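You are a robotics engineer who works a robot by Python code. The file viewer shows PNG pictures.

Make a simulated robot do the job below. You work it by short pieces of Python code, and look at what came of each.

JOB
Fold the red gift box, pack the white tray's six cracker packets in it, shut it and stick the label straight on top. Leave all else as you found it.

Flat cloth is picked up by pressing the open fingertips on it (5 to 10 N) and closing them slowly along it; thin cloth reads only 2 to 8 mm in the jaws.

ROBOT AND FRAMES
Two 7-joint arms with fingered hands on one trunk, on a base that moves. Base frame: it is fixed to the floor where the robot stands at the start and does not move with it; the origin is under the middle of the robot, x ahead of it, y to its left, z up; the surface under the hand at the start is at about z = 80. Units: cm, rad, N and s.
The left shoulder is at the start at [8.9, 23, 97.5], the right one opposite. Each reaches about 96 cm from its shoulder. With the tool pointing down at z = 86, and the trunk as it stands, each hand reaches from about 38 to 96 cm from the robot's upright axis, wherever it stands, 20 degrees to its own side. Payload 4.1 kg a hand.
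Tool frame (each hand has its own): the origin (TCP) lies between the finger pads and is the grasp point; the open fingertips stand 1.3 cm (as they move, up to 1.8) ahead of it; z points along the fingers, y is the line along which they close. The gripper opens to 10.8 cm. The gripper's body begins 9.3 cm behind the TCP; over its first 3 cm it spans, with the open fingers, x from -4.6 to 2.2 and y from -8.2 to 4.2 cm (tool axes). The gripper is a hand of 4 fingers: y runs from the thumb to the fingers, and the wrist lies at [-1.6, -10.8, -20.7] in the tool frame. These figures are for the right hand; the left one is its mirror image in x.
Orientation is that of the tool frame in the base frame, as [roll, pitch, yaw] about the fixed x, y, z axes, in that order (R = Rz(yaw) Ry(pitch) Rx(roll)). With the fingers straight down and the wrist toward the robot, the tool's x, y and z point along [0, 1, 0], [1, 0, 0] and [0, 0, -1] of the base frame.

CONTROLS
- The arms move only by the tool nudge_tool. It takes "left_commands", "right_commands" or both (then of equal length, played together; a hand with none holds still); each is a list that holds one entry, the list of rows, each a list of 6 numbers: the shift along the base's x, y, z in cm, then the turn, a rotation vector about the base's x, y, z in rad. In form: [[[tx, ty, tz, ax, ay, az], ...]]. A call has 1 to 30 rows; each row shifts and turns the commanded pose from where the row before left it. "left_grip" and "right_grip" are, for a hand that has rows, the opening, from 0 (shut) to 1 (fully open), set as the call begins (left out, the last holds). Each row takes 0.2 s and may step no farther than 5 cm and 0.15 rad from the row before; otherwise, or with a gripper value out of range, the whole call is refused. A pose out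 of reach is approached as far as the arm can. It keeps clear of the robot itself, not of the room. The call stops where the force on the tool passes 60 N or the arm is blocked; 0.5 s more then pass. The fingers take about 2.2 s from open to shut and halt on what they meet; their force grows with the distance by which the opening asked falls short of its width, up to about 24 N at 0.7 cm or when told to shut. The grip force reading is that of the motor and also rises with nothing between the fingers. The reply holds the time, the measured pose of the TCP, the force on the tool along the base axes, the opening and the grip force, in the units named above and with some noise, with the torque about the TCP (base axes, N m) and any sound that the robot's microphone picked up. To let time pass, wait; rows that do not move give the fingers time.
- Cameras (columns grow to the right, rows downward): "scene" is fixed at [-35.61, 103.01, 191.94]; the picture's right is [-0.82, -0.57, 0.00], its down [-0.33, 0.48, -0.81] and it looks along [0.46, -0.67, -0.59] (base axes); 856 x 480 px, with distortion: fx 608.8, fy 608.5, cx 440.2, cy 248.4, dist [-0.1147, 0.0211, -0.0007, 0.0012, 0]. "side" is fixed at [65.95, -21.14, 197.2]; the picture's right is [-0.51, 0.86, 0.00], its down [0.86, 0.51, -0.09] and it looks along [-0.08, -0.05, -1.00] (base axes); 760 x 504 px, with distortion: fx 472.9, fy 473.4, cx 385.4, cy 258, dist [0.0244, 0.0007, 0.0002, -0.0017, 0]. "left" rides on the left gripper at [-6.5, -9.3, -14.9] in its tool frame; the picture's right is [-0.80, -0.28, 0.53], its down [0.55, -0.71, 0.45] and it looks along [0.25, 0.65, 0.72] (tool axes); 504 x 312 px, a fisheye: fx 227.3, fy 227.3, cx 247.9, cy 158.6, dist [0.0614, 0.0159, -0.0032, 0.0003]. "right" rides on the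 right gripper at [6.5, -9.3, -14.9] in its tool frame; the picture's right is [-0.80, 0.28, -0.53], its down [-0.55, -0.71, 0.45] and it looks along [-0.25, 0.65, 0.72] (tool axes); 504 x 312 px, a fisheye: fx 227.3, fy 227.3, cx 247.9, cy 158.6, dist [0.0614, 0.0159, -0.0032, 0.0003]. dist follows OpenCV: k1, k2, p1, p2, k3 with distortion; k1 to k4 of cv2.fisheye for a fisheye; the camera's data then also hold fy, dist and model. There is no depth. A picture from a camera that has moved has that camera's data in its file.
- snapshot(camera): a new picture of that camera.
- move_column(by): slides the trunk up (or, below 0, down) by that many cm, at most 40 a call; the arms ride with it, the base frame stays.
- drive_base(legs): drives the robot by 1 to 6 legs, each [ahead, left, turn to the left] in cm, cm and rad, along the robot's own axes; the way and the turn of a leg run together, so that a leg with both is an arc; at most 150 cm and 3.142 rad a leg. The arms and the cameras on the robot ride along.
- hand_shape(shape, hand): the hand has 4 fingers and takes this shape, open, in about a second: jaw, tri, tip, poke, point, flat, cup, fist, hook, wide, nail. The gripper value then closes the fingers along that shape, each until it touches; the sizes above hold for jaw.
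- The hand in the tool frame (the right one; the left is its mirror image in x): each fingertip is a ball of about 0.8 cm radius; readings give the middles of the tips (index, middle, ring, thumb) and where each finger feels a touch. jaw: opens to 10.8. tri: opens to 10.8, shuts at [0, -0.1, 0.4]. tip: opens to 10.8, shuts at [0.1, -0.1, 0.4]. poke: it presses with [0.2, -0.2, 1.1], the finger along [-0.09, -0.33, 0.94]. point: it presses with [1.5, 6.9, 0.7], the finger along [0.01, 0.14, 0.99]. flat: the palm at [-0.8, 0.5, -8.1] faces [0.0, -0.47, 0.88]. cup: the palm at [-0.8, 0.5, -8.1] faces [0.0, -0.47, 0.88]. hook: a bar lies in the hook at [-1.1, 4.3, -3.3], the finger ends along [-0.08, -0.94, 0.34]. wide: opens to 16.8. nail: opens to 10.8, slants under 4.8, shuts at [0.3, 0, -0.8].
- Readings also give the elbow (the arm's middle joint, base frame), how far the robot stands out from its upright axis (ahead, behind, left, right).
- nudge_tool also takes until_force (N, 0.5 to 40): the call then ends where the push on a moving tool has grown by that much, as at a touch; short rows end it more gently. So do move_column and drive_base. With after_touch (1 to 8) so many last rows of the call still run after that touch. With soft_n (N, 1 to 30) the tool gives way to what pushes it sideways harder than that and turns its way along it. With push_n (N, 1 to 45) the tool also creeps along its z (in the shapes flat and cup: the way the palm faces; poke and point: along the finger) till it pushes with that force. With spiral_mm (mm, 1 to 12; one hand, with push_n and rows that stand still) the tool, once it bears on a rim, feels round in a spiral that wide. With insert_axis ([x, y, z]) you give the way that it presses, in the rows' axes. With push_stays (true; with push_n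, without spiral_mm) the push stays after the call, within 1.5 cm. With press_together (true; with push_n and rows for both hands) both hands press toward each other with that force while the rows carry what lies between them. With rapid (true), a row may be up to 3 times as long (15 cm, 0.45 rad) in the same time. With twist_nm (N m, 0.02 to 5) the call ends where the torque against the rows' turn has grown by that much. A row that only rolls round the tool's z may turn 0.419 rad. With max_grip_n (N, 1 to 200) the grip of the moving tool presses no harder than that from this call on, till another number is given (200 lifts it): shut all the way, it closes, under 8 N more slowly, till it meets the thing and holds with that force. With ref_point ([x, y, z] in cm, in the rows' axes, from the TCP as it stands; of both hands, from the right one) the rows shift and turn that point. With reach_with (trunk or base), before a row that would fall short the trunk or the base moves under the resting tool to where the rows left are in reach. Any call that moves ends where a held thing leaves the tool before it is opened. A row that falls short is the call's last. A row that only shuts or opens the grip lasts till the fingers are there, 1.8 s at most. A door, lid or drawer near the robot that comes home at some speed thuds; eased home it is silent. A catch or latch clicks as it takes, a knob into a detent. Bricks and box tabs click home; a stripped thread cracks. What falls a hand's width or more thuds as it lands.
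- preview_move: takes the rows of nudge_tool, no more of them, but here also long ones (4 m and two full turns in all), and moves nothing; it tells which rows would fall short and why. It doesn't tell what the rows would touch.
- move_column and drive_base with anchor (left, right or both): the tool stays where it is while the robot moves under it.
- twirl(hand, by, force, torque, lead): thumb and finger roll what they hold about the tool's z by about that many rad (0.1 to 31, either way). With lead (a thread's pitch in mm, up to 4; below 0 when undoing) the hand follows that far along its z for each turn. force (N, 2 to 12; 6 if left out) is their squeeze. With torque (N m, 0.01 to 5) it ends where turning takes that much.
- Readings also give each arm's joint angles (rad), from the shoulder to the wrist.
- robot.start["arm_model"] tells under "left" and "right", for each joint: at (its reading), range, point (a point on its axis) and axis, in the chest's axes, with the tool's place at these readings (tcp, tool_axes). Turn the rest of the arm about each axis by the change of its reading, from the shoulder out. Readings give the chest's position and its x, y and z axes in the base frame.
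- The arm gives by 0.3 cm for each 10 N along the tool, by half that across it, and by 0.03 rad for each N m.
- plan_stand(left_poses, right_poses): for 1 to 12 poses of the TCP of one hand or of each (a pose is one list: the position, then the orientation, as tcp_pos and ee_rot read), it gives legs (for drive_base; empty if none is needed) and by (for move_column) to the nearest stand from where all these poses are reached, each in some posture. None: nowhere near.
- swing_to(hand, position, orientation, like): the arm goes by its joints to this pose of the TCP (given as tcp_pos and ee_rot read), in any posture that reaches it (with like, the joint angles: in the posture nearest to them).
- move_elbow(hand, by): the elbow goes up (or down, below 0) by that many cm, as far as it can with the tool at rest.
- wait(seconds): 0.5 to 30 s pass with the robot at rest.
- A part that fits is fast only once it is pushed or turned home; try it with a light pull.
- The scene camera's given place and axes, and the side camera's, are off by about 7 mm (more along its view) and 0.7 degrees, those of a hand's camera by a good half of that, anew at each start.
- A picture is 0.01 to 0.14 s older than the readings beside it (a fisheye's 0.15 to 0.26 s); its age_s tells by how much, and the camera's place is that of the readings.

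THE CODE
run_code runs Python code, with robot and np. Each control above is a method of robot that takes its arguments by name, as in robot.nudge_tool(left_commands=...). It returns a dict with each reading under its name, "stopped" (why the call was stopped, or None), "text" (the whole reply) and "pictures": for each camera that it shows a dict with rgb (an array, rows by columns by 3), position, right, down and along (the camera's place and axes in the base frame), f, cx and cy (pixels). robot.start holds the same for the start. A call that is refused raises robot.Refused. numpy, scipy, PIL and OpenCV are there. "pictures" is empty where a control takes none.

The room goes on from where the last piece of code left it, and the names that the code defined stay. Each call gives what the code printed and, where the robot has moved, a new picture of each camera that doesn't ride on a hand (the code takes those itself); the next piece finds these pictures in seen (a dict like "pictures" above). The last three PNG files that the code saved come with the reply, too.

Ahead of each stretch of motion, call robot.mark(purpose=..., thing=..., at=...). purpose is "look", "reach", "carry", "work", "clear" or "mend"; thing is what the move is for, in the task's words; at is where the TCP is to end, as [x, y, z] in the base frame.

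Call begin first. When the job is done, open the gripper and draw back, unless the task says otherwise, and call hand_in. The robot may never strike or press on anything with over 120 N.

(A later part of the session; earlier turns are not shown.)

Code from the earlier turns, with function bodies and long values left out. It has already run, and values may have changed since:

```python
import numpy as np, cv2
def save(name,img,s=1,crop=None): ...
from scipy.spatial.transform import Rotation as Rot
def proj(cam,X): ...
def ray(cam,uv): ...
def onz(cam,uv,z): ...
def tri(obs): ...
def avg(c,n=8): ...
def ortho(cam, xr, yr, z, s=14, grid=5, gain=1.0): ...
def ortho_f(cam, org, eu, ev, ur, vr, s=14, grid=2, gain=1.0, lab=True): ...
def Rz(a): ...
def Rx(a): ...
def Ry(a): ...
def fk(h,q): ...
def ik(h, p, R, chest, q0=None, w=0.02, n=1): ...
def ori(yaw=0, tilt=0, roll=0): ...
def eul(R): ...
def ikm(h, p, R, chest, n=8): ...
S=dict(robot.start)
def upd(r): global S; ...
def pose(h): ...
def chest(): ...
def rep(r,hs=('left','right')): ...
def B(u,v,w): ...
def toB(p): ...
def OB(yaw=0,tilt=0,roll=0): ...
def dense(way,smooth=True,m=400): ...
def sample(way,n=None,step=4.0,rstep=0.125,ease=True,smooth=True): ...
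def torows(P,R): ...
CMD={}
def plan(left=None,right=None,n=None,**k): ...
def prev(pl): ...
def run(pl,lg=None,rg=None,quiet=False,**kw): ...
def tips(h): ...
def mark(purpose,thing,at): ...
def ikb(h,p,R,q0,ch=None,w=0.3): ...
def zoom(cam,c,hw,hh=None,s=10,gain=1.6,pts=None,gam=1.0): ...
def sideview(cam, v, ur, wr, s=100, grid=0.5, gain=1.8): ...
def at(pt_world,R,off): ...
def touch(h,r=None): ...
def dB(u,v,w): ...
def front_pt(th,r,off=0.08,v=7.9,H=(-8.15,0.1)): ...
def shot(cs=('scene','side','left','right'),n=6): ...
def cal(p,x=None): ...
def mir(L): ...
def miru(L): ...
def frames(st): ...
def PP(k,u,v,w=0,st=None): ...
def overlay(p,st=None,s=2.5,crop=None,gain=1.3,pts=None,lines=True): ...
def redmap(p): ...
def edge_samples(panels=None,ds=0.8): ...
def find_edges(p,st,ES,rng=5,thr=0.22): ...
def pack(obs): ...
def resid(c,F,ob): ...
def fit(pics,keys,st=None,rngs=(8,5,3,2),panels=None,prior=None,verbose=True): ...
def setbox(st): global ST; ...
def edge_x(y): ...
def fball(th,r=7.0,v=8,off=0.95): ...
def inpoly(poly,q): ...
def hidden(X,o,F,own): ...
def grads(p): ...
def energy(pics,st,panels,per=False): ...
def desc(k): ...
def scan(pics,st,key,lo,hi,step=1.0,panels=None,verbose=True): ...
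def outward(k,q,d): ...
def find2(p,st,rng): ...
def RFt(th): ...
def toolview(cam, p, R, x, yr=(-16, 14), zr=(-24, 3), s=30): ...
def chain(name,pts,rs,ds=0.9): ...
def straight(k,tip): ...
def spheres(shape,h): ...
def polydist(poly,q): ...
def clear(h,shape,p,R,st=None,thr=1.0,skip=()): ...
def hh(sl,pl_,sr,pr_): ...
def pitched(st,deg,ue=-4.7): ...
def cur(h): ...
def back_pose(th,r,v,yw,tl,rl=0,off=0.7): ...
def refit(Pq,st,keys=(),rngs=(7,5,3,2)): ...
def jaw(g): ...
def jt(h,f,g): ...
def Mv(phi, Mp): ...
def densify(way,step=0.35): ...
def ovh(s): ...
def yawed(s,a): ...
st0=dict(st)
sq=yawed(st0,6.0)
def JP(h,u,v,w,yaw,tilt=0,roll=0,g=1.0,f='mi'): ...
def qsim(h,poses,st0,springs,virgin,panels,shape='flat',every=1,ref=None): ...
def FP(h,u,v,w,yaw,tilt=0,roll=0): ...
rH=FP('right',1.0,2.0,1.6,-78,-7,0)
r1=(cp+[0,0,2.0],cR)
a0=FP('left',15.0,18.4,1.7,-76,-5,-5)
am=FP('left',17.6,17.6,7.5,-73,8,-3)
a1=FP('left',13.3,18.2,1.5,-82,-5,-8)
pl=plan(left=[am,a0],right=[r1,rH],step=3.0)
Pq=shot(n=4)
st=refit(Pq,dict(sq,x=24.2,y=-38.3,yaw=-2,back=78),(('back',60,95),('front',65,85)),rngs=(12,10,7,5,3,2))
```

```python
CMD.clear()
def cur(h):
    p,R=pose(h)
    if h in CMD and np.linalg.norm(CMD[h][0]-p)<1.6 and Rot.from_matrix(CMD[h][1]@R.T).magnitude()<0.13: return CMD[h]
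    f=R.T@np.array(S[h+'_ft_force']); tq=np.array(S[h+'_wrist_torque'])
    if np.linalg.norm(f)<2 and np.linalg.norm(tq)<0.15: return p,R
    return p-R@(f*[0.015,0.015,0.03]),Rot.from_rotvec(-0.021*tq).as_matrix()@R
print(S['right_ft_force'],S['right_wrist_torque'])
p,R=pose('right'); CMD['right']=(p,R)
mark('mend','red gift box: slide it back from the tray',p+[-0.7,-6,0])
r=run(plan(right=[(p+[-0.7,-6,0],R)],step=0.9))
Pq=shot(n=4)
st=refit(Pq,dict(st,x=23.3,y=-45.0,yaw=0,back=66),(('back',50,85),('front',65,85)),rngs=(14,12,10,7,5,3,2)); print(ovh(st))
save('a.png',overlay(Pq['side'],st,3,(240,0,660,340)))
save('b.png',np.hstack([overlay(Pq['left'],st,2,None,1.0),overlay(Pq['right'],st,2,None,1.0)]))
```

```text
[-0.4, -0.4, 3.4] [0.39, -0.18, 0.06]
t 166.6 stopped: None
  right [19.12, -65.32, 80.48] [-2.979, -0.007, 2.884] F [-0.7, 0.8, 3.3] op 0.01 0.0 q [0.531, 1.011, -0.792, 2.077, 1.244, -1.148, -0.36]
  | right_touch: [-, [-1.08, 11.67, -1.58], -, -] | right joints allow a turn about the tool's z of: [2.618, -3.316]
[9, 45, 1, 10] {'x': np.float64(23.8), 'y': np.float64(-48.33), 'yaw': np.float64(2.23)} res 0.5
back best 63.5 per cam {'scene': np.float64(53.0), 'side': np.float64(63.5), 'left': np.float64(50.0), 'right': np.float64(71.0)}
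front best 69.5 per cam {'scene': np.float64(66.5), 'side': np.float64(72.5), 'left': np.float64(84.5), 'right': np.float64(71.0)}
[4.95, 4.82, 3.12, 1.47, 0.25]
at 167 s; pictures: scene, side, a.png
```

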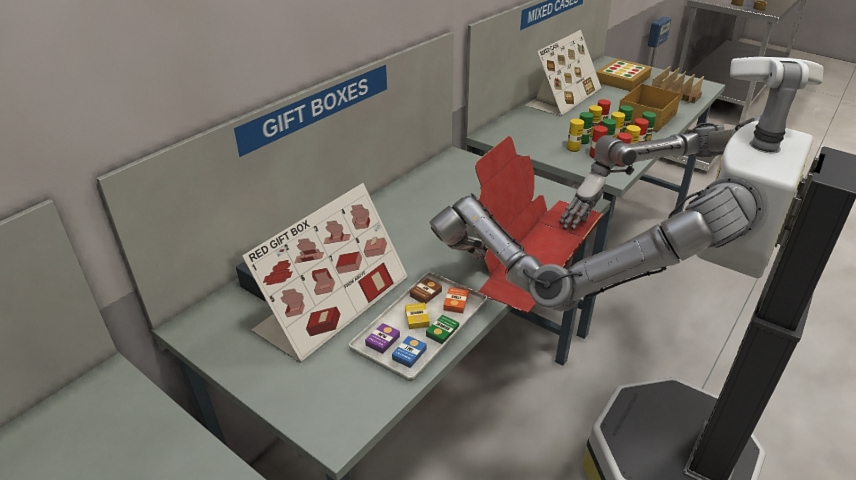

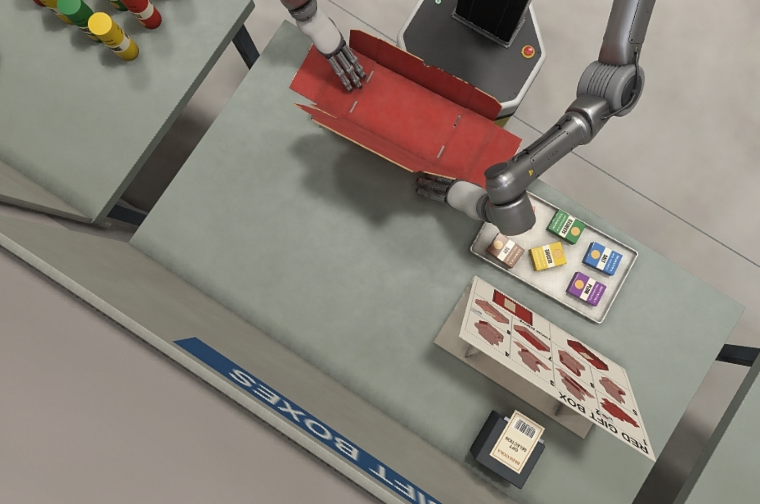

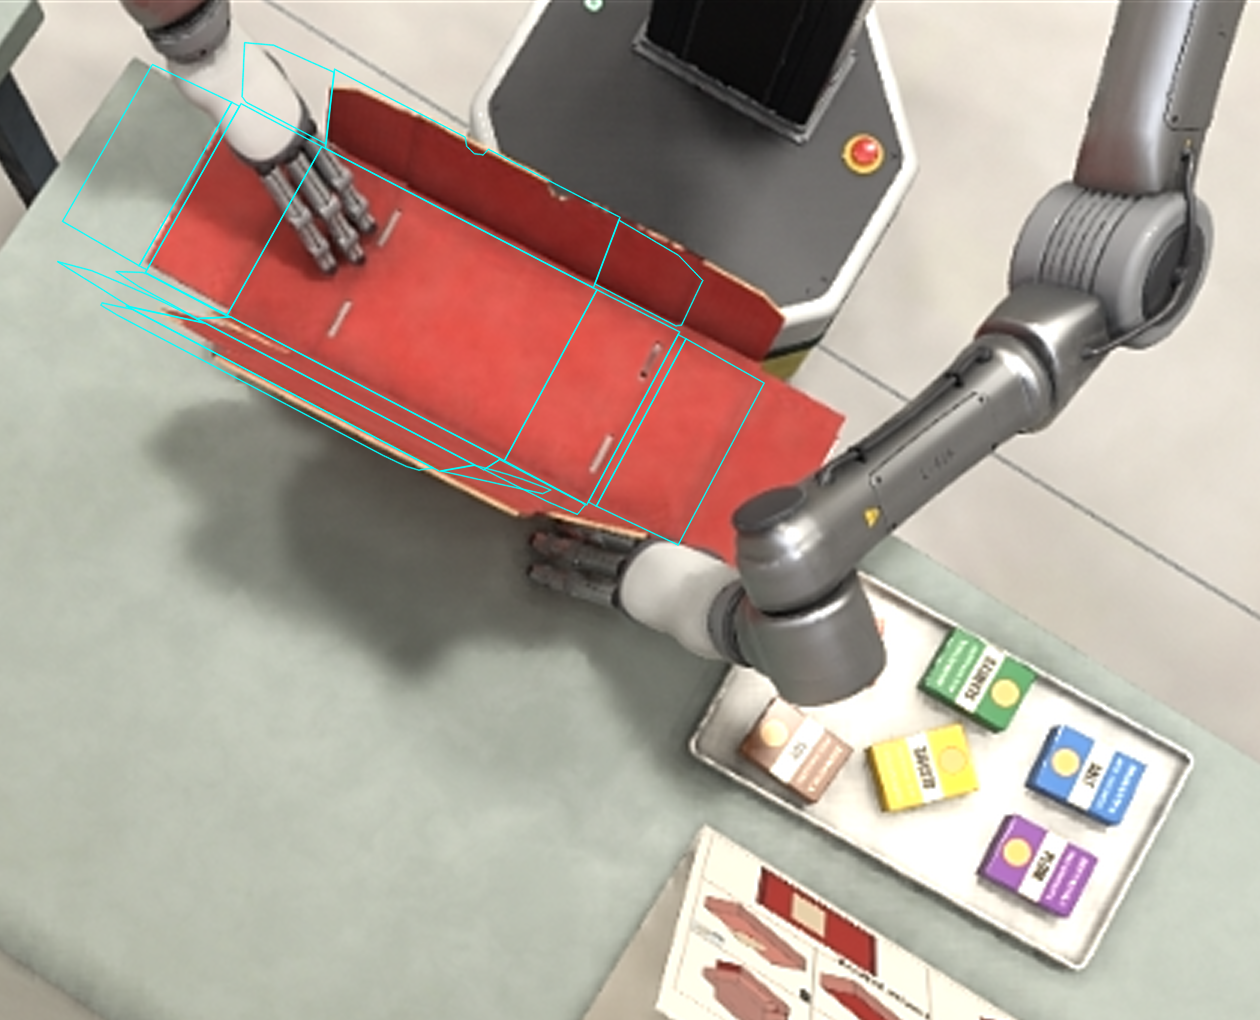

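```python
st=refit(Pq,dict(st,x=23.4,y=-40.3,yaw=2,back=64),(('back',50,85),('front',65,85),('eBL',-5,25),('lid',-5,15)),rngs=(10,7,5,3,2)); print(ovh(st))
save('a.png',overlay(Pq['side'],st,4,(270,0,570,270)))
save('b.png',np.vstack([overlay(Pq['left'],st,2.4,None,1.0),overlay(Pq['right'],st,2.4,None,1.0)]))
setbox(st); print([toB(t).round(2) for t in tips('left')],[toB(t).round(2) for t in tips('right')])
print(PP('iL',7.85,29.4),PP('iL',4.5,29.8),PP('iL',0,29.4))
```

```text
[34, 60, 11, 19] {'x': np.float64(23.42), 'y': np.float64(-40.8), 'yaw': np.float64(2.65)} res 0.58
back best 63.5 per cam {'scene': np.float64(65.0), 'side': np.float64(63.5), 'left': np.float64(59.0), 'right': np.float64(71.0)}
front best 69.5 per cam {'scene': np.float64(68.0), 'side': np.float64(69.5), 'left': np.float64(74.0), 'right': np.float64(71.0)}
eBL best 5.5 per cam {'scene': np.float64(7.0), 'side': np.float64(-2.0), 'left': np.float64(5.5), 'right': np.float64(4.0)}
lid best 5.5 per cam {'scene': np.float64(7.0), 'side': np.float64(5.5), 'left': np.float64(-5.0), 'right': np.float64(14.5)}
[5.84, 5.66, 3.8, 1.99, 0.71]
[array([11.52, 12.59,  2.24]), array([13.94, 11.41,  1.54]), array([16.49, 12.42,  1.8 ]), array([11.35, 17.27,  3.29])] [array([ -3.44, -13.71,   1.48]), array([ -0.84, -13.44,   0.69]), array([  1.17, -15.01,   1.27]), array([ -4.99, -18.41,   2.6 ])]
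[ 29.90212537 -11.06521692  80.09      ] [ 26.53719901 -10.82073669  80.09      ] [ 22.06054234 -11.42863884  80.09      ]
at 167 s; pictures: a.png, b.png
```

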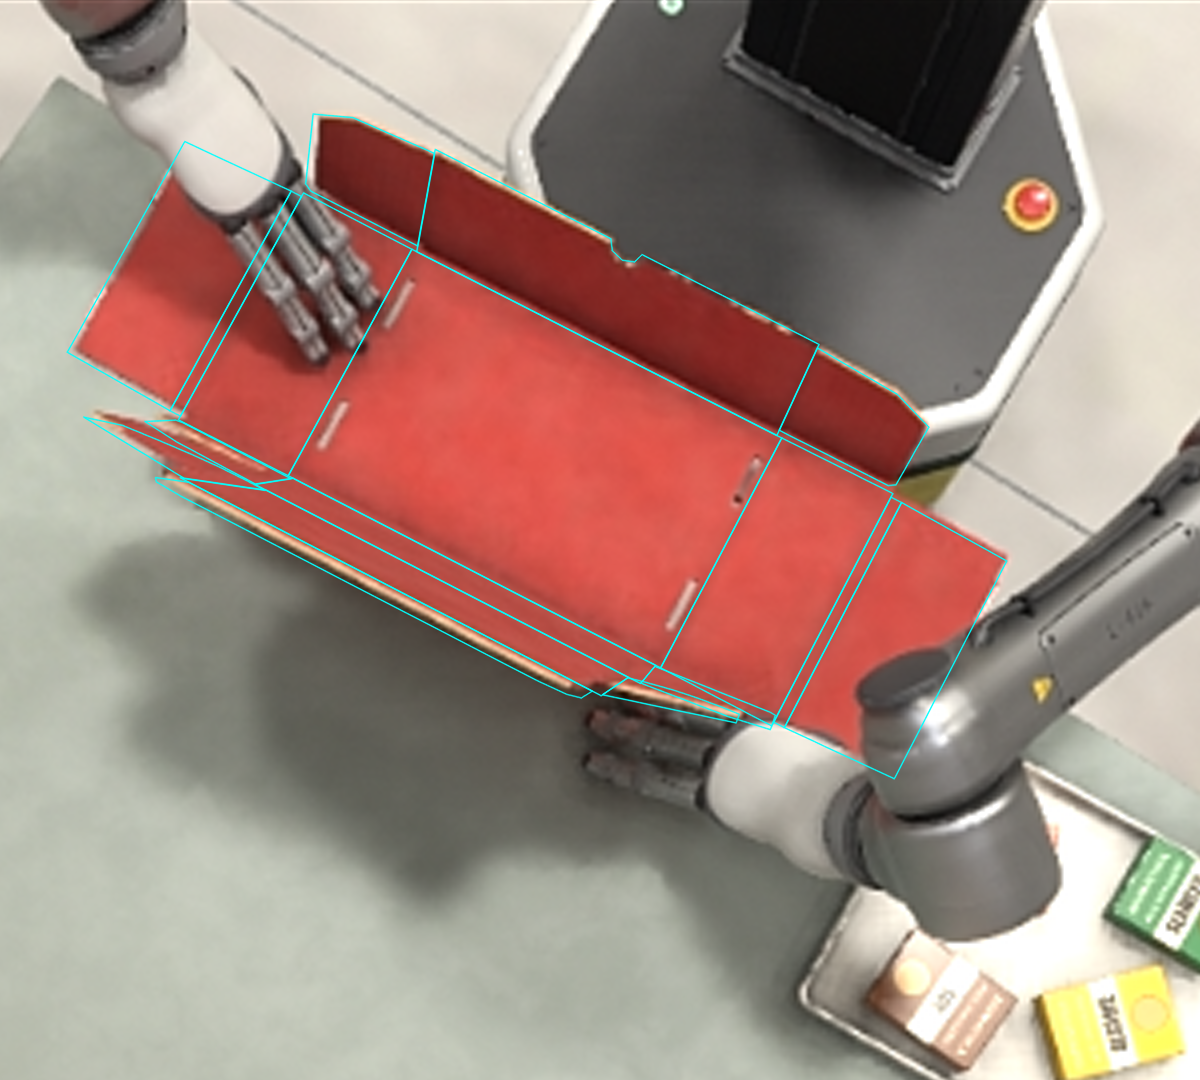

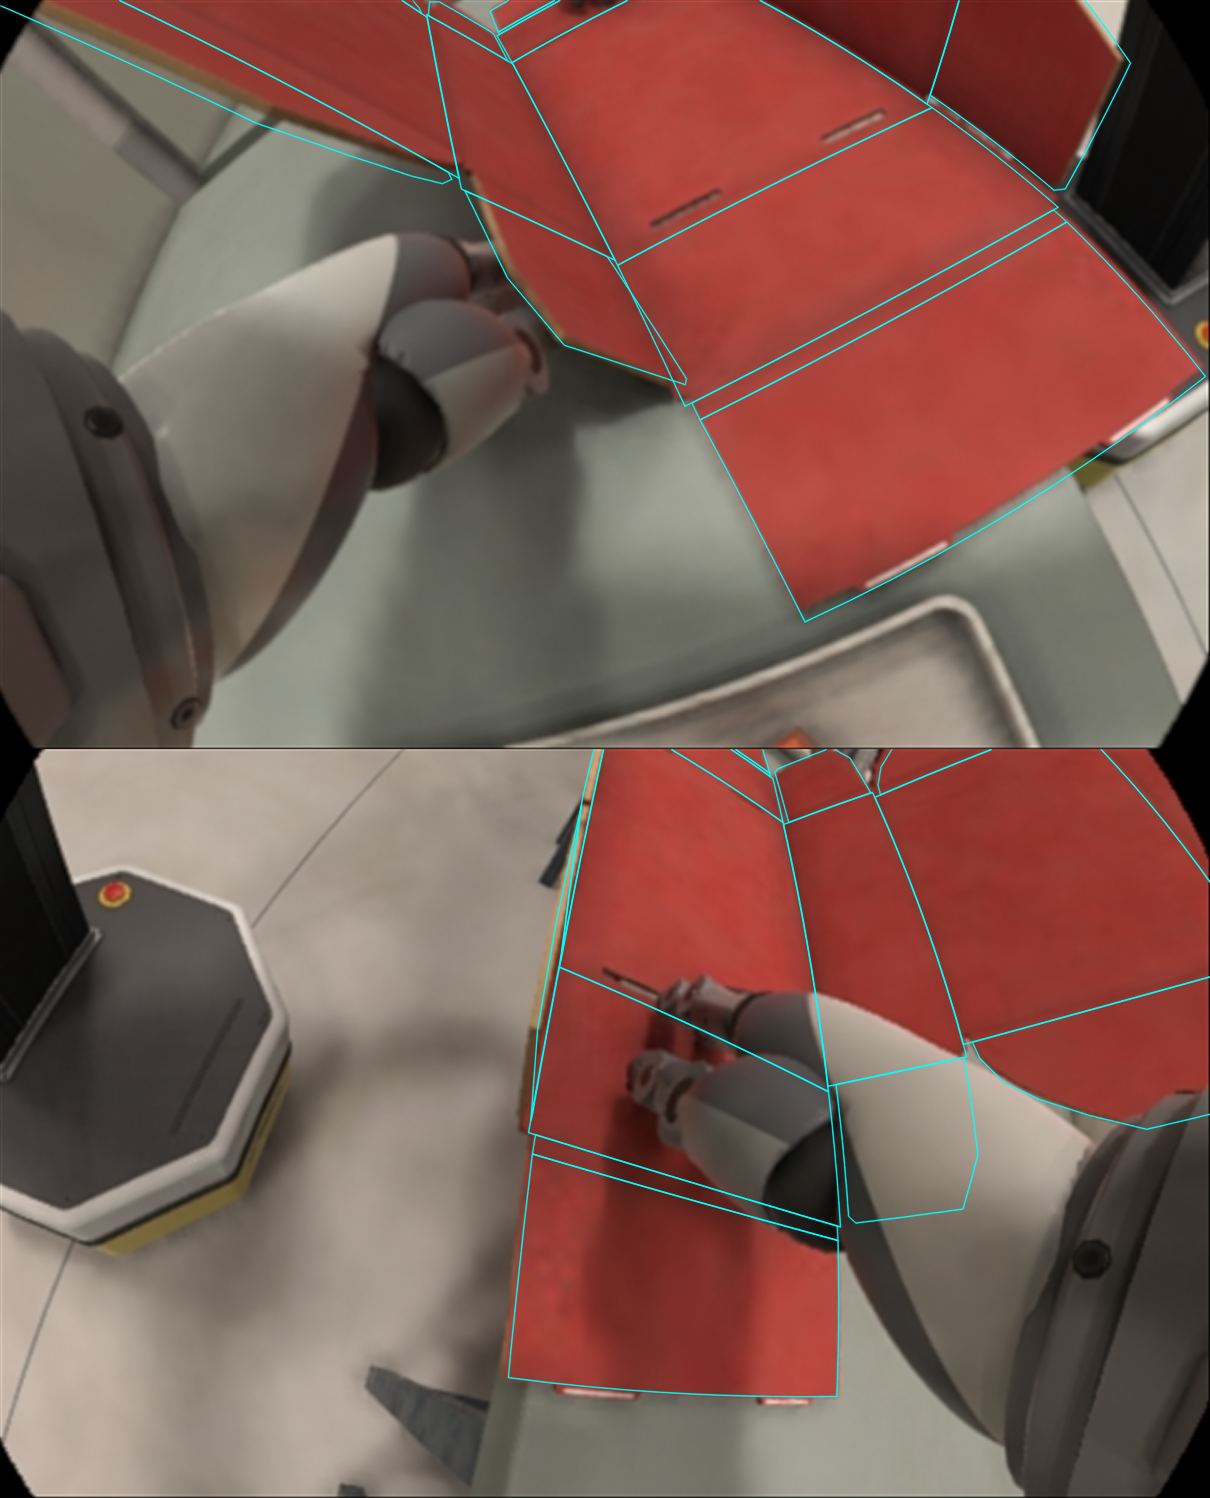

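```python
p,R=cur('right'); rH=FP('right',1.5,2.0,2.6,-78,-7,0); rD=FP('right',1.5,2.0,-0.55,-78,-7,0)
mark('reach','red gift box: hold the floor',rD[0])
run(plan(right=[(p+[0,0,2.2],R),(rH[0]+[0,0,0.3],rH[1])],step=3.0,smooth=False),quiet=True)
r=run(plan(right=[rD],step=1.0))
wayB=[FP('left',14.0,17.8,1.5,-85,-5,-10),FP('left',9.8,17.8,1.6,-85,-5,-10),FP('left',6.0,16.6,2.7,-85,-10,-5),FP('left',3.4,13.6,3.8,-85,-18,0),FP('left',2.6,10.0,3.6,-85,-25,0),FP('left',3.6,7.6,2.7,-85,-28,0),FP('left',5.1,6.7,2.2,-85,-28,0)]
print([toB(t).round(2) for t in tips('right')], [hh('flat',w,'flat',pose('right')) for w in wayB[-2:]])
plB=plan(left=wayB,step=2.0,rstep=0.08)
n=len(plB['left'][0]); print(n)
r_=robot.preview_move(left_commands=[torows(*plB['left'])]); print(r_['text'])
```

```text
t 170.2 stopped: None
  right [21.92, -54.16, 79.0] [-3.057, 0.011, 2.981] F [-2.8, -5.5, 14.3] op 10.36 0.0 q [0.641, 0.77, -0.894, 1.957, 1.157, -1.134, -0.361]
  | right_touch: [[1.35, 10.5, -2.17], [-1.03, 11.97, -2.35], [-3.51, 10.66, -1.98], -] | right joints allow a turn about the tool's z of: [2.443, -3.142]
[array([-1.2 , -2.67,  0.93]), array([ 1.42, -1.58,  0.81]), array([ 3.54, -3.49,  0.87]), array([-2.32, -7.55,  1.53])] [('miT', 'miT', 9.0), ('miT', 'miT', 8.5)]
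18
every row is in reach
left fingertips at the last pose, as now bent (base frame): [[25.6, -32.9, 82.9], [28.1, -33.8, 82.0], [30.4, -32.8, 82.9], [24.9, -29.2, 85.7]]
at 170 s; pictures: scene, side
```

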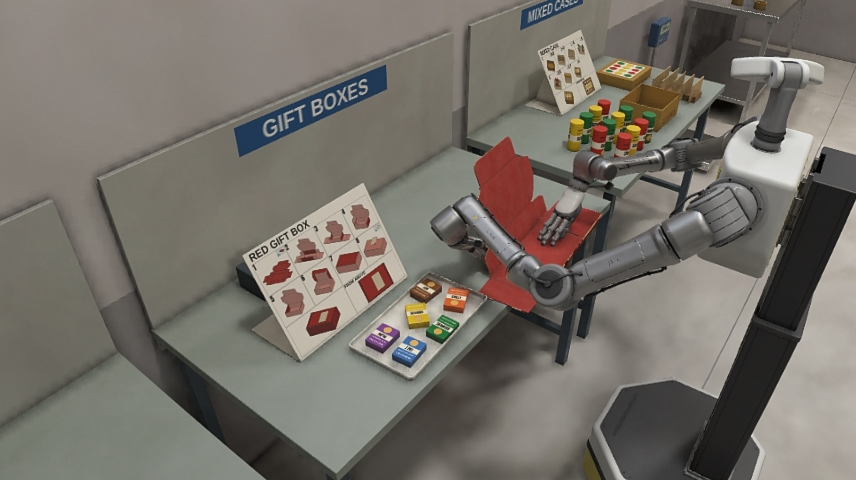

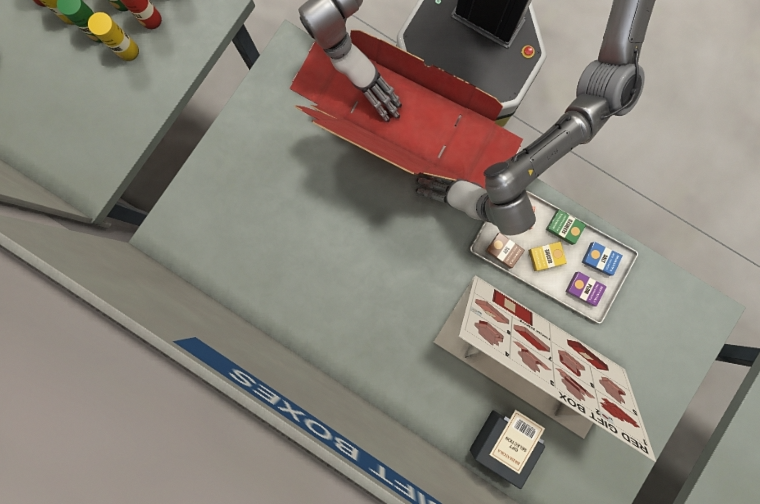

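```python
p,R=cur('right')
mark('work','red gift box: fold the back left ear in',wayB[-1][0])
r=run(plan(left=[wayB[0]],right=[(p+[-0.2,-0.4,-0.3],R)],step=2.5))
r=run(plan(left=wayB[1:],step=1.8,rstep=0.08))
print(touch('left',r), S['right_ft_force'])
Pq=shot(n=3)
st=refit(Pq,dict(st,eBL=160,back=58),(('back',45,75),('eBL',120,178)),rngs=(7,5,3,2)); print(ovh(st))
save('a.png',overlay(Pq['side'],st,4,(270,0,570,270)))
save('b.png',np.hstack([overlay(Pq['left'],st,2,None,1.0),overlay(Pq['right'],st,2,None,1.0)]))
```

```text
t 172.4 stopped: None
  left [33.57, -10.98, 80.34] [-3.052, 0.175, 0.127] F [-0.6, -0.6, -0.2] op 0.0 0.0 q [0.742, 0.607, -0.33, 1.173, 1.34, -1.67, -1.061]
  right [21.75, -54.02, 79.05] [-3.068, 0.016, 2.977] F [2.6, 6.1, 15.7] op 0.0 0.0 q [0.632, 0.775, -0.888, 1.965, 1.155, -1.122, -0.361]
  | right_touch: [[1.36, 10.34, -1.89], [-1.24, 11.85, -1.9], [-3.55, 10.51, -1.89], -] | left joints allow a turn about the tool's z of: [0.524, -3.84] | right joints allow a turn about the tool's z of: [2.443, -3.142]
t 176.7 stopped: None
  left [25.37, -22.84, 85.65] [-2.654, 0.004, 0.13] F [-1.0, -0.4, 0.3] op 10.38 0.1 q [0.759, 0.677, -0.744, 1.878, 1.119, -1.71, -0.374]
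  | left_touch: [-, -, [4.06, 11.42, -2.5], -] | right_touch: [-, [-1.02, 11.51, -1.69], -, -] | left joints allow a turn about the tool's z of: [2.967, -1.571]
[None, None, [7.75, 6.96, 2.49], None] [1.2, 4.5, 19.3]
[22, 69, 27, 9] {'x': np.float64(23.31), 'y': np.float64(-40.78), 'yaw': np.float64(3.41)} res 0.68
back best 51.0 per cam {'scene': np.float64(52.5), 'side': np.float64(51.0), 'left': np.float64(49.5), 'right': np.float64(75.0)}
eBL best 130.5 per cam {'scene': np.float64(165.0), 'side': np.float64(139.5), 'left': np.float64(123.0), 'right': np.float64(130.5)}
[6.34, 6.04, 3.9, 1.82, 0.43]
at 177 s; pictures: scene, side, a.png
```

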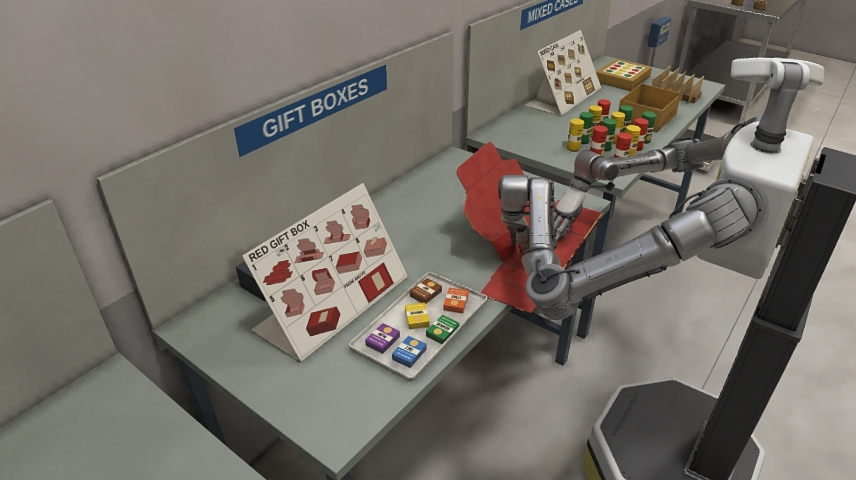

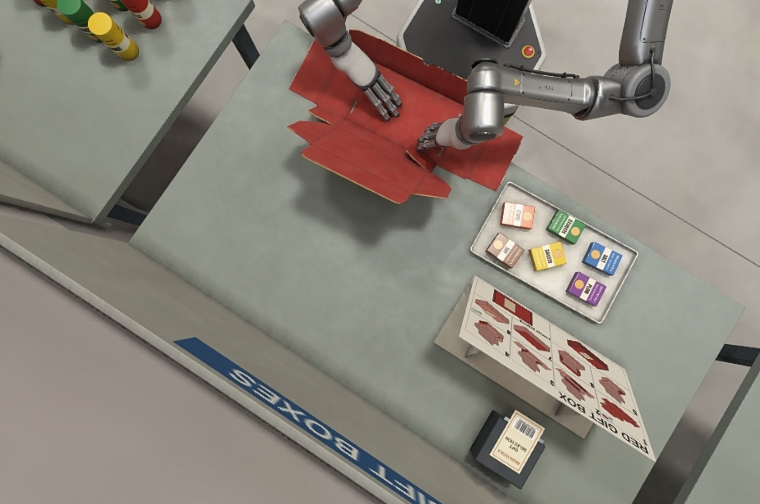

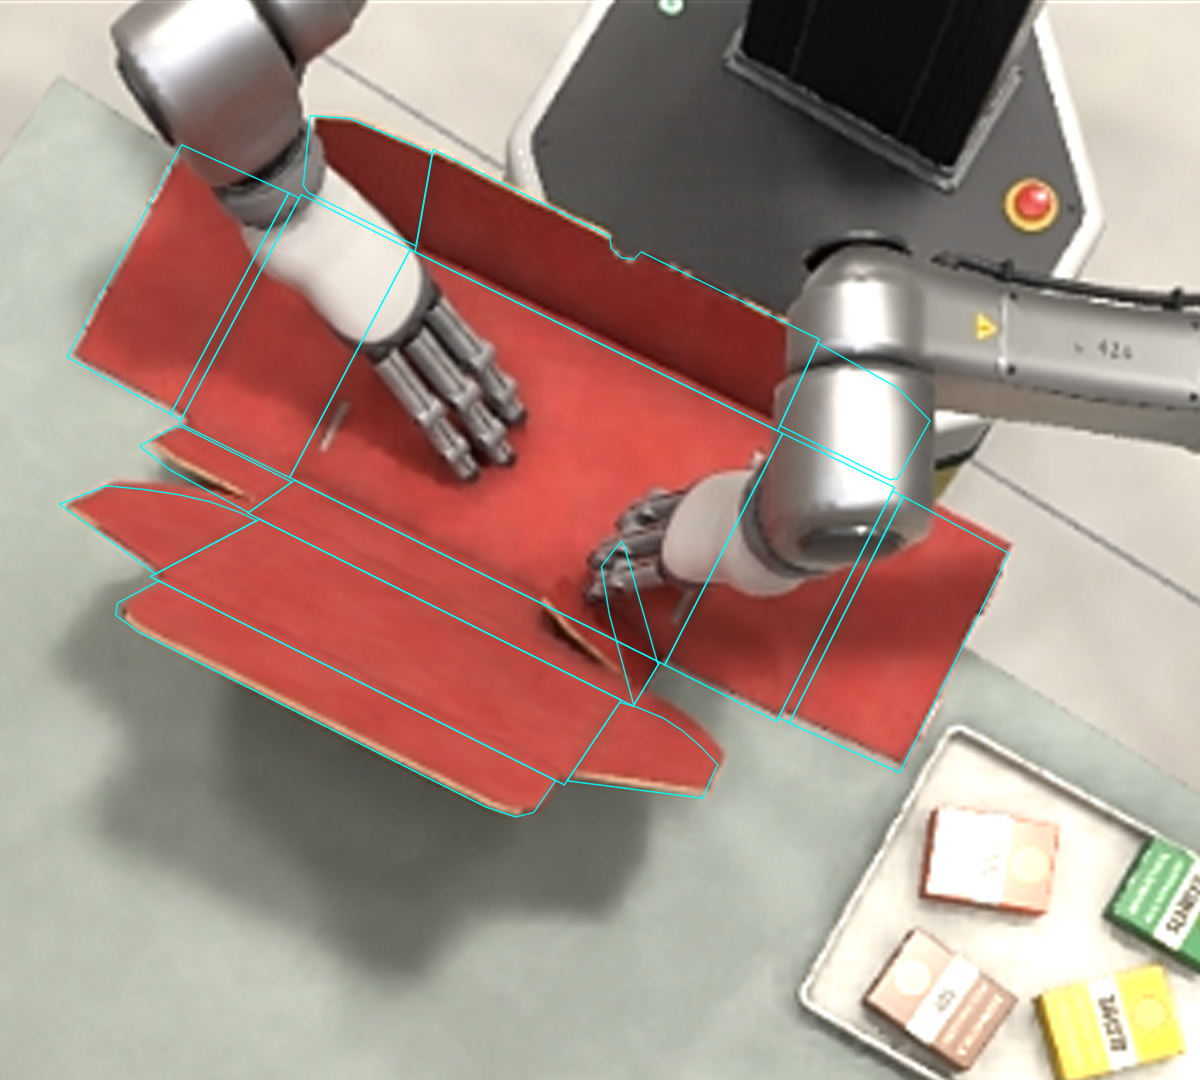

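View /workdir/runs/start0/b.png

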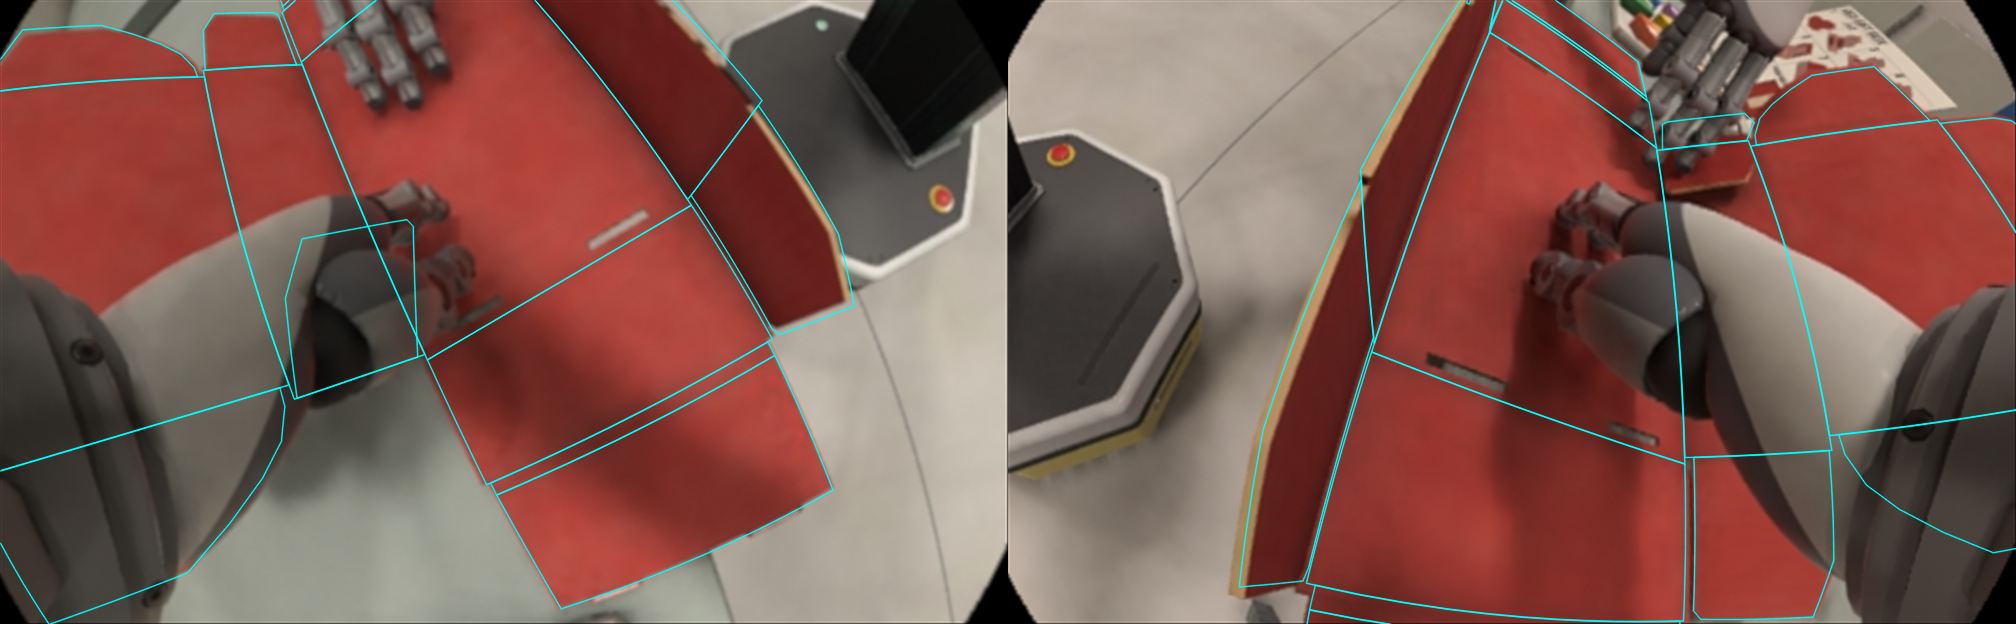

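```python
st=dict(st,back=62,eBL=85); setbox(st)
wayT=[FP('left',2.2,8.0,7.0,-85,-26,0),FP('left',-3,11.5,10.8,-85,-18,0),FP('left',-12.5,17.8,10.2,-85,-8,4),FP('left',-14.6,17.8,3.5,-85,-5,6)]
wayF=[FP('left',-13.0,17.8,1.6,-85,-5,6),FP('left',-9.8,17.8,1.7,-85,-5,6),FP('left',-6.0,16.6,2.3,-85,-10,4),FP('left',-3.4,13.6,3.0,-85,-18,0),FP('left',-2.6,10.0,3.0,-85,-25,0),FP('left',-3.6,7.6,2.5,-85,-28,0),FP('left',-4.8,6.8,2.3,-85,-28,0)]
pl=plan(left=wayT,step=3.5)
def chk(pl,h,shape,s,thr=1.0,skip=()):
    for i in range(len(pl[h][0])):
        c=clear(h,shape,pl[h][0][i],pl[h][1][i].as_matrix(),s,thr,skip)
        if c: print(' ',i,c)
def pv(pl):
    n=len(next(iter(pl.values()))[0])-1; kw={}
    for h,(P,R) in pl.items():
        if n>30: i=np.round(np.linspace(0,n,31)).astype(int); P=P[i]; R=R[i]
        kw[h+'_commands']=[torows(P,R)]
    t=robot.preview_move(**kw)['text']; print(n,'rows:',t); return 'every row is in reach' in t
chk(pl,'left','flat',st)
ok=pv(plan(left=wayT+wayF))
print([hh('flat',w,'flat',pose('right')) for w in wayF[-2:]])
```

```text
0 th1-eBL 0.2
  1 th2-eBL 0.8
  10 riT-eFL 0.6
16 rows: every row is in reach
left fingertips at the last pose, as now bent (base frame): [[15.5, -33.8, 83.1], [18.0, -34.1, 82.2], [20.3, -33.3, 83.1], [14.7, -29.6, 85.8]]
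[('miT', 'ixT', 9.1), ('miT', 'ixT', 8.6)]
at 177 s; pictures: scene, side
```

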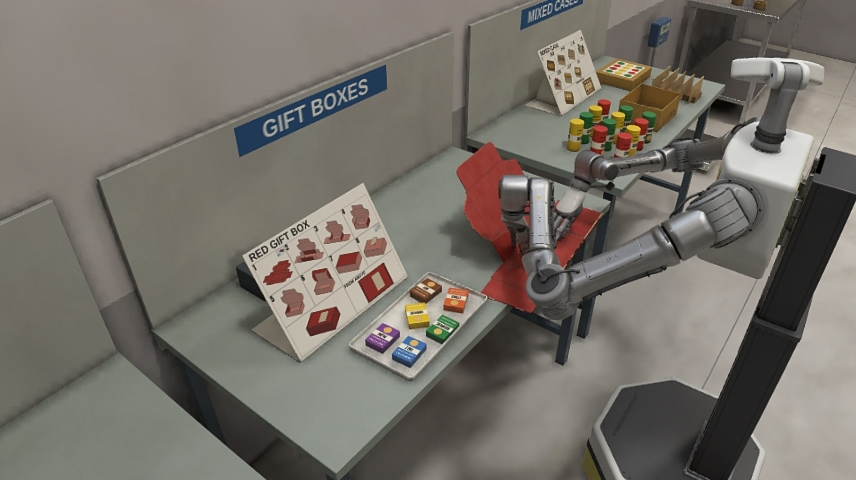

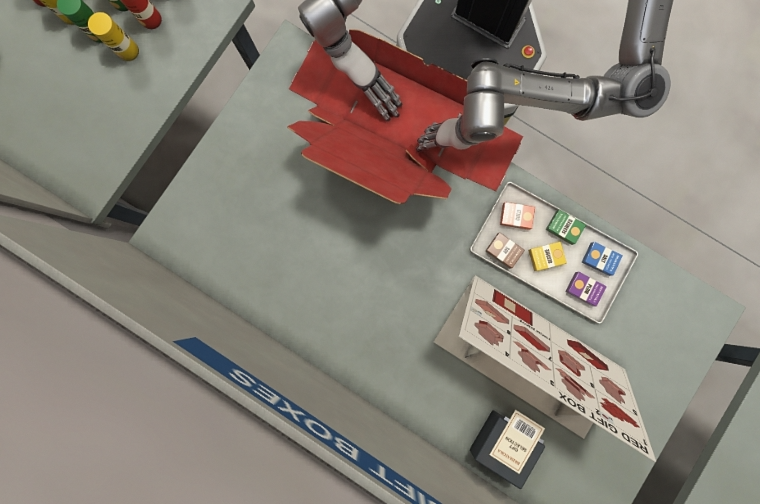

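```python
wayT=[FP('left',2.2,7.6,7.0,-85,-26,0),FP('left',-3,11.0,11.0,-85,-18,0),FP('left',-13.0,17.8,10.4,-85,-8,4),FP('left',-15.3,17.8,3.5,-85,-5,6)]
mark('reach','red gift box: front left ear',wayT[-1][0])
r=run(plan(left=wayT,step=3.5))
P1=shot(['side','right'],2)
mark('work','red gift box: fold the front left ear in',wayF[-1][0])
r=run(plan(left=wayF,step=1.8,rstep=0.08))
print(touch('left',r), S['right_ft_force'])
Pq=shot(n=3)
st=refit(Pq,dict(st,eFL=160,front=64),(('back',50,75),('eBL',50,120),('front',50,75),('eFL',140,178)),rngs=(7,5,3,2)); print(ovh(st))
save('a.png',overlay(Pq['side'],st,4,(270,0,570,270)))
save('b.png',np.hstack([overlay(Pq['left'],st,2,None,1.0),overlay(Pq['right'],st,2,None,1.0)]))
```

```text
t 181.2 stopped: None
  left [4.06, -12.49, 82.3] [-3.057, -0.104, 0.144] F [0.0, 0.3, -0.4] op 10.38 0.0 q [1.255, 1.564, -2.222, 2.424, 0.483, -0.239, 0.192]
  | right_touch: [-, [-1.21, 11.4, -1.55], -, -] | left joints allow a turn about the tool's z of: [0.175, -1.047]
t 184.9 stopped: None
  left [15.26, -23.34, 85.83] [-2.659, 0.002, 0.147] F [1.3, 0.8, 0.8] op 10.38 0.1 q [1.67, 0.981, -2.119, 2.253, 1.244, -0.691, 0.234]
  | left_touch: [[-1.75, 11.35, -2.59], -, -, -] | right_touch: [-, [-1.09, 11.57, -1.64], -, -] | left joints allow a turn about the tool's z of: [3.491, -2.443]
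[[-7.76, 6.52, 2.86], None, None, None] [0.5, 0.2, 19.9]
[22, 72, 20, 2] {'x': np.float64(23.45), 'y': np.float64(-40.91), 'yaw': np.float64(3.83)} res 0.6
back best 51.5 per cam {'scene': np.float64(51.5), 'side': np.float64(51.5), 'left': np.float64(53.0), 'right': np.float64(54.5)}
eBL best 90.5 per cam {'scene': np.float64(84.5), 'side': np.float64(95.0), 'left': np.float64(86.0), 'right': np.float64(54.5)}
front best 65.0 per cam {'scene': np.float64(62.0), 'side': np.float64(65.0), 'left': np.float64(68.0), 'right': np.float64(65.0)}
eFL best 164.0 per cam {'scene': np.float64(164.0), 'side': np.float64(161.0), 'left': np.float64(164.0), 'right': np.float64(168.5)}
[6.4, 6.04, 3.75, 1.51, 0.06]
at 185 s; pictures: scene, side, a.png
```

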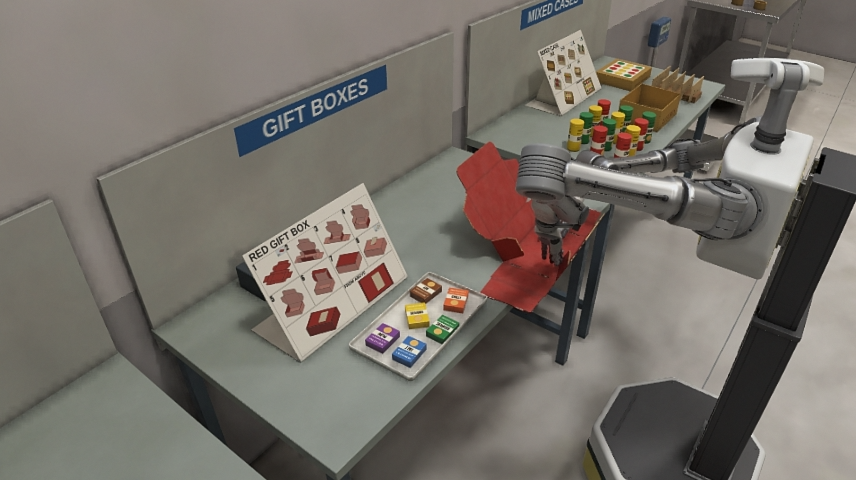

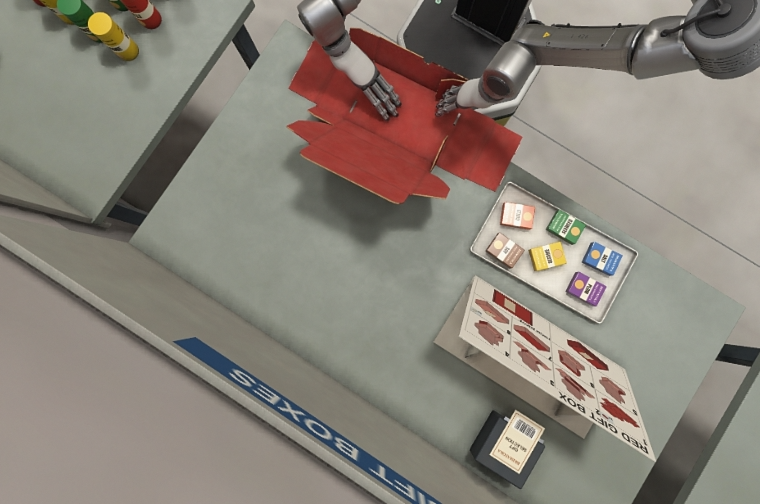

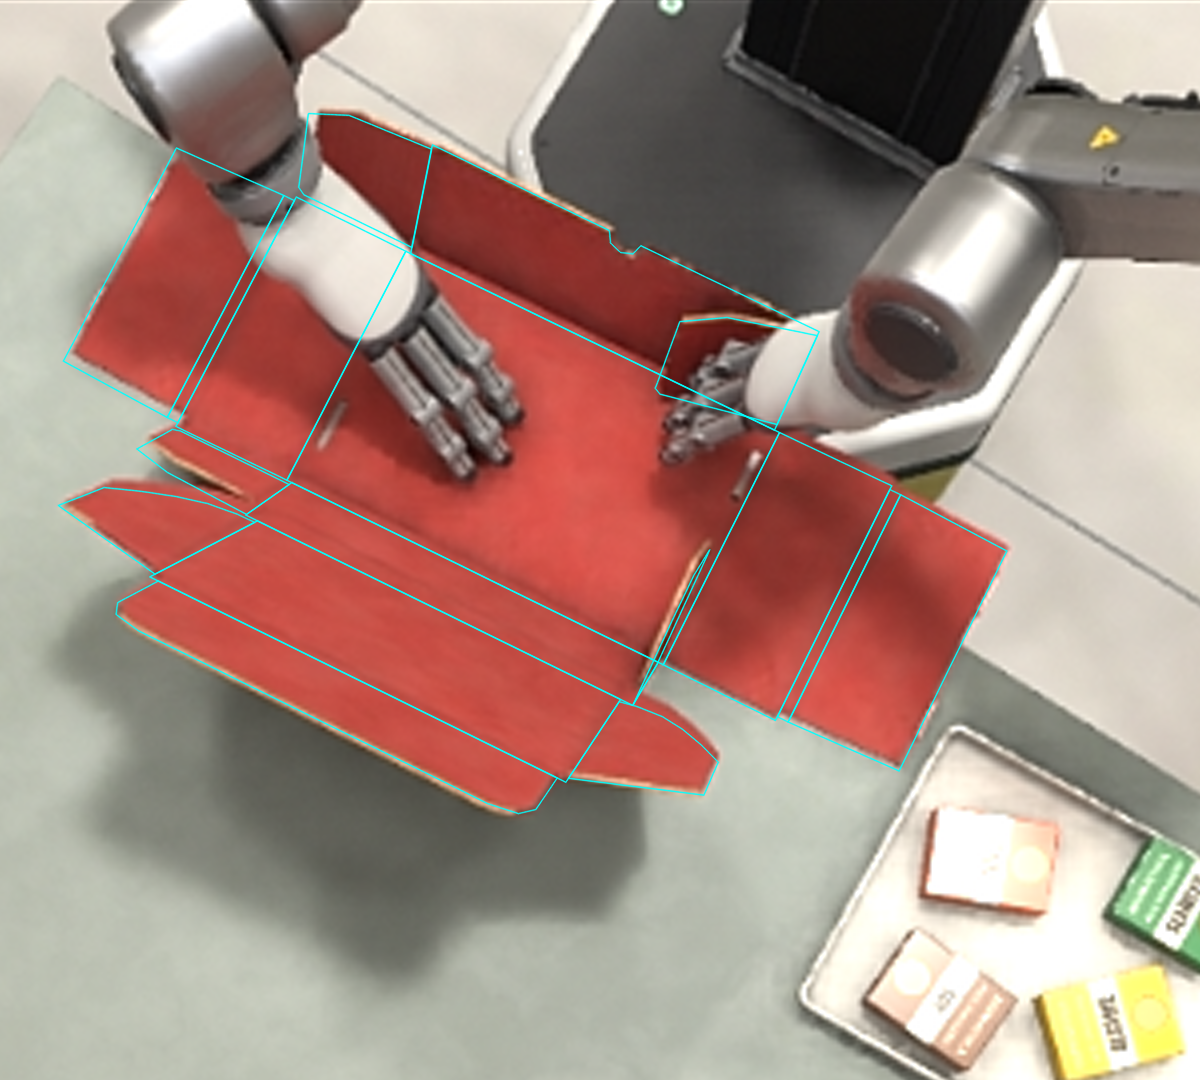

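View /workdir/runs/start0/b.png

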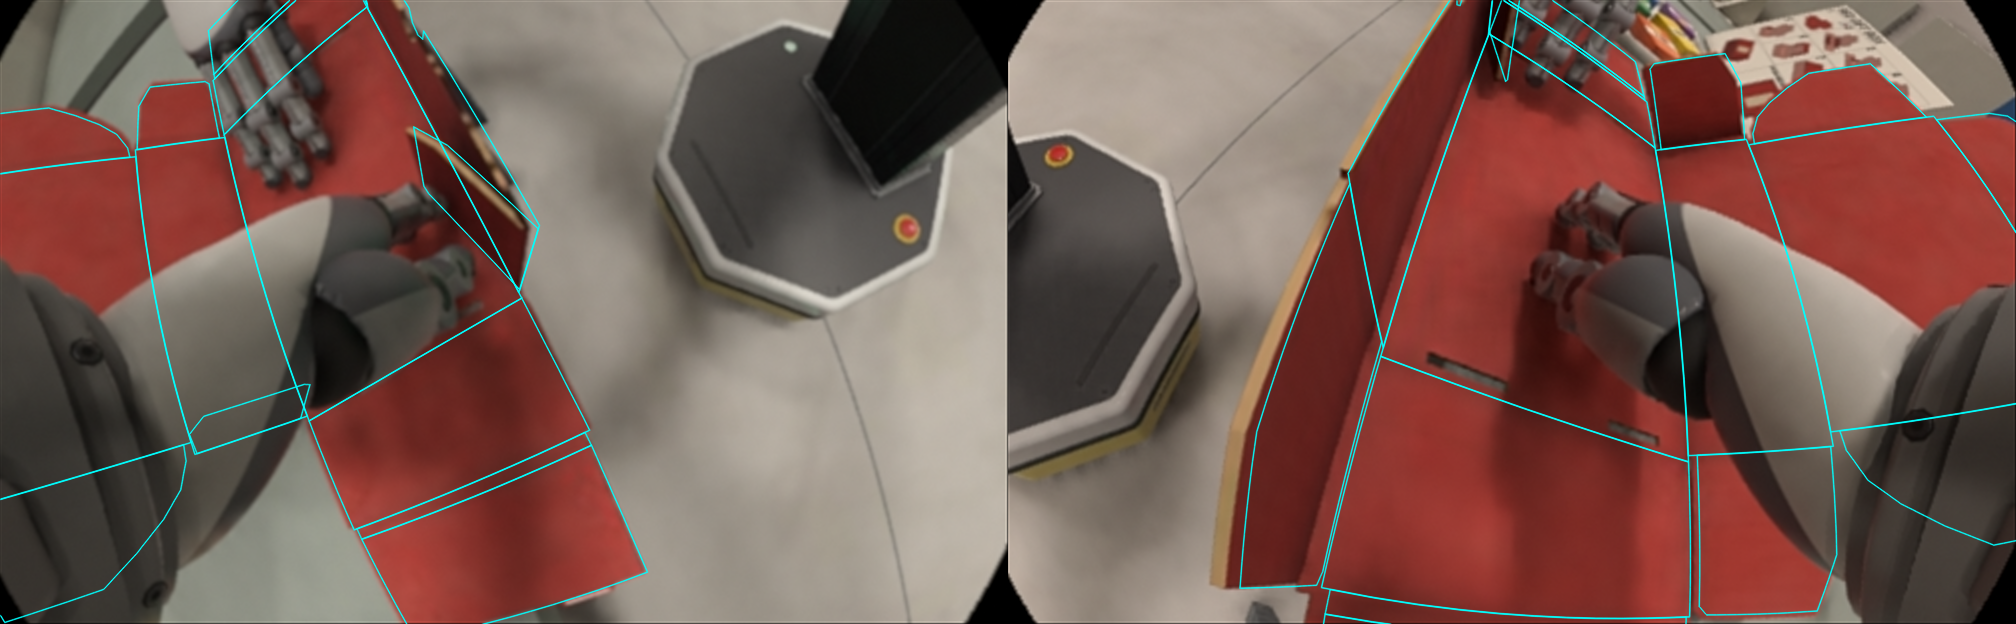

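```python
st=dict(st,yaw=3.6,x=23.38,y=-40.85); setbox(st)
sF=dict(st,front=68,eFL=120)
lH=FP('left',0.3,7.6,1.6,-85,-22,0); lD=FP('left',0.3,7.6,0.25,-85,-22,0)
print(clear('left','flat',*lH,dict(st,front=90,eFL=120),1.5))
def RJ(u,v,w,yaw=12,tilt=-10,g=1.0,h='right'): return at(B(u,v,w),OB(yaw,tilt,0),jt(h,'mi',g))
r1=RJ(-1.5,-4.0,11.5); r2=RJ(-1.5,-3.5,3.8); r3=RJ(0.5,-3.5,0.9)
o=qsim('right',densify([r1,r2,r3],0.5),sF,{'front':(68,13.0)},{},['front'],shape=jaw(1),every=2)
for w in (r1,r2,r3): print(hh('flat',lH,jaw(1),w), ikb('right',*w,S['right_joint angles'])[1:3])
p,R=pose('right'); rU=(p+[-0.5,-0.5,5],R)
rS=(r1[0]+dB(0,-1.5,2.0) if False else r1[0]+[0,-1.5,1.5],r1[1])
pl=plan(right=[rU,rS],step=3.5)
chk(pl,'right','flat',sF,1.5); print([hh('flat',lH,'flat',(pl['right'][0][i],pl['right'][1][i].as_matrix()))[2] for i in range(len(pl['right'][0]))]); pv(pl)
print(clear('right',jaw(1),*rS,sF,3))
```

```text
ix1-eFL -0.7, mi1-eFL 0.6, miT-floor 0.8, ri0-eBL 0.9, miT-table 1.0
0 [-1.5 -4.  11.5] {'front': 68} [] | 
2 [-1.5 -3.9 10.5] {'front': 68} [] | 
4 [-1.5 -3.9  9.5] {'front': 68} [] | 
6 [-1.5 -3.8  8.6] {'front': 68} [] | 
8 [-1.5 -3.7  7.6] {'front': 68} [] | 
10 [-1.5 -3.7  6.6] {'front': 68} [] | 
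12 [-1.5 -3.6  5.6] {'front': 68} [] | 
14 [-1.5 -3.5  4.6] {'front': 68} [] | 
16 [-1.5 -3.5  3.6] {'front': 68} [] | 
18 [-1.1 -3.5  2.7] {'front': 68} ['th1-front@(-17.1,-5.3)'] | 
20 [-0.5 -3.5  2. ] {'front': 76} ['th1-front@(-16.8,-5.2)'] | 
22 [ 0.2 -3.5  1.2] {'front': 83} ['th1-front@(-16.6,-5.1)'] | ixT-floor 0.4, miT-floor 0.4, ixT-table 0.6, miT-table 0.6
23 [ 0.5 -3.5  0.9] {'front': 86} ['th1-front@(-17.0,-5.0)'] | ixT-floor 0.1, miT-floor 0.1, ixT-table 0.3, miT-table 0.3, riT-floor 0.5, riT-table 0.7
('ix1', 'ixT', 12.1) (np.float64(0.005452509634847234), np.float64(0.13942178039120723))
('miT', 'ixT', 8.5) (np.float64(0.0035027728939641877), np.float64(0.24975830989251646))
('miT', 'ix2', 7.9) (np.float64(0.002353037737316556), np.float64(0.3545745915480385))
  0 mi2-floor -0.8, ixT-table -0.6, miT-table -0.6, riT-table -0.6, ixT-floor -0.4, riT-floor -0.3, thT-floor -0.3, thT-table -0.1
  1 miT-floor -0.3, miT-table -0.1, riT-floor 0.2, ixT-floor 0.3, riT-table 0.4, ixT-table 0.5, thT-floor 0.9, thT-table 1.1
[9.1, 8.9, 9.0, 10.1, 11.4, 12.3, 13.0, 13.7, 14.1, 14.5, 14.6, 14.6, 14.3, 14.2]
13 rows: every row is in reach
right fingertips at the last pose, as now bent (base frame): [[26.0, -43.3, 95.0], [27.6, -45.2, 94.3], [27.3, -47.8, 94.9], [21.2, -44.4, 96.3]]
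at 185 s; pictures: scene, side
```

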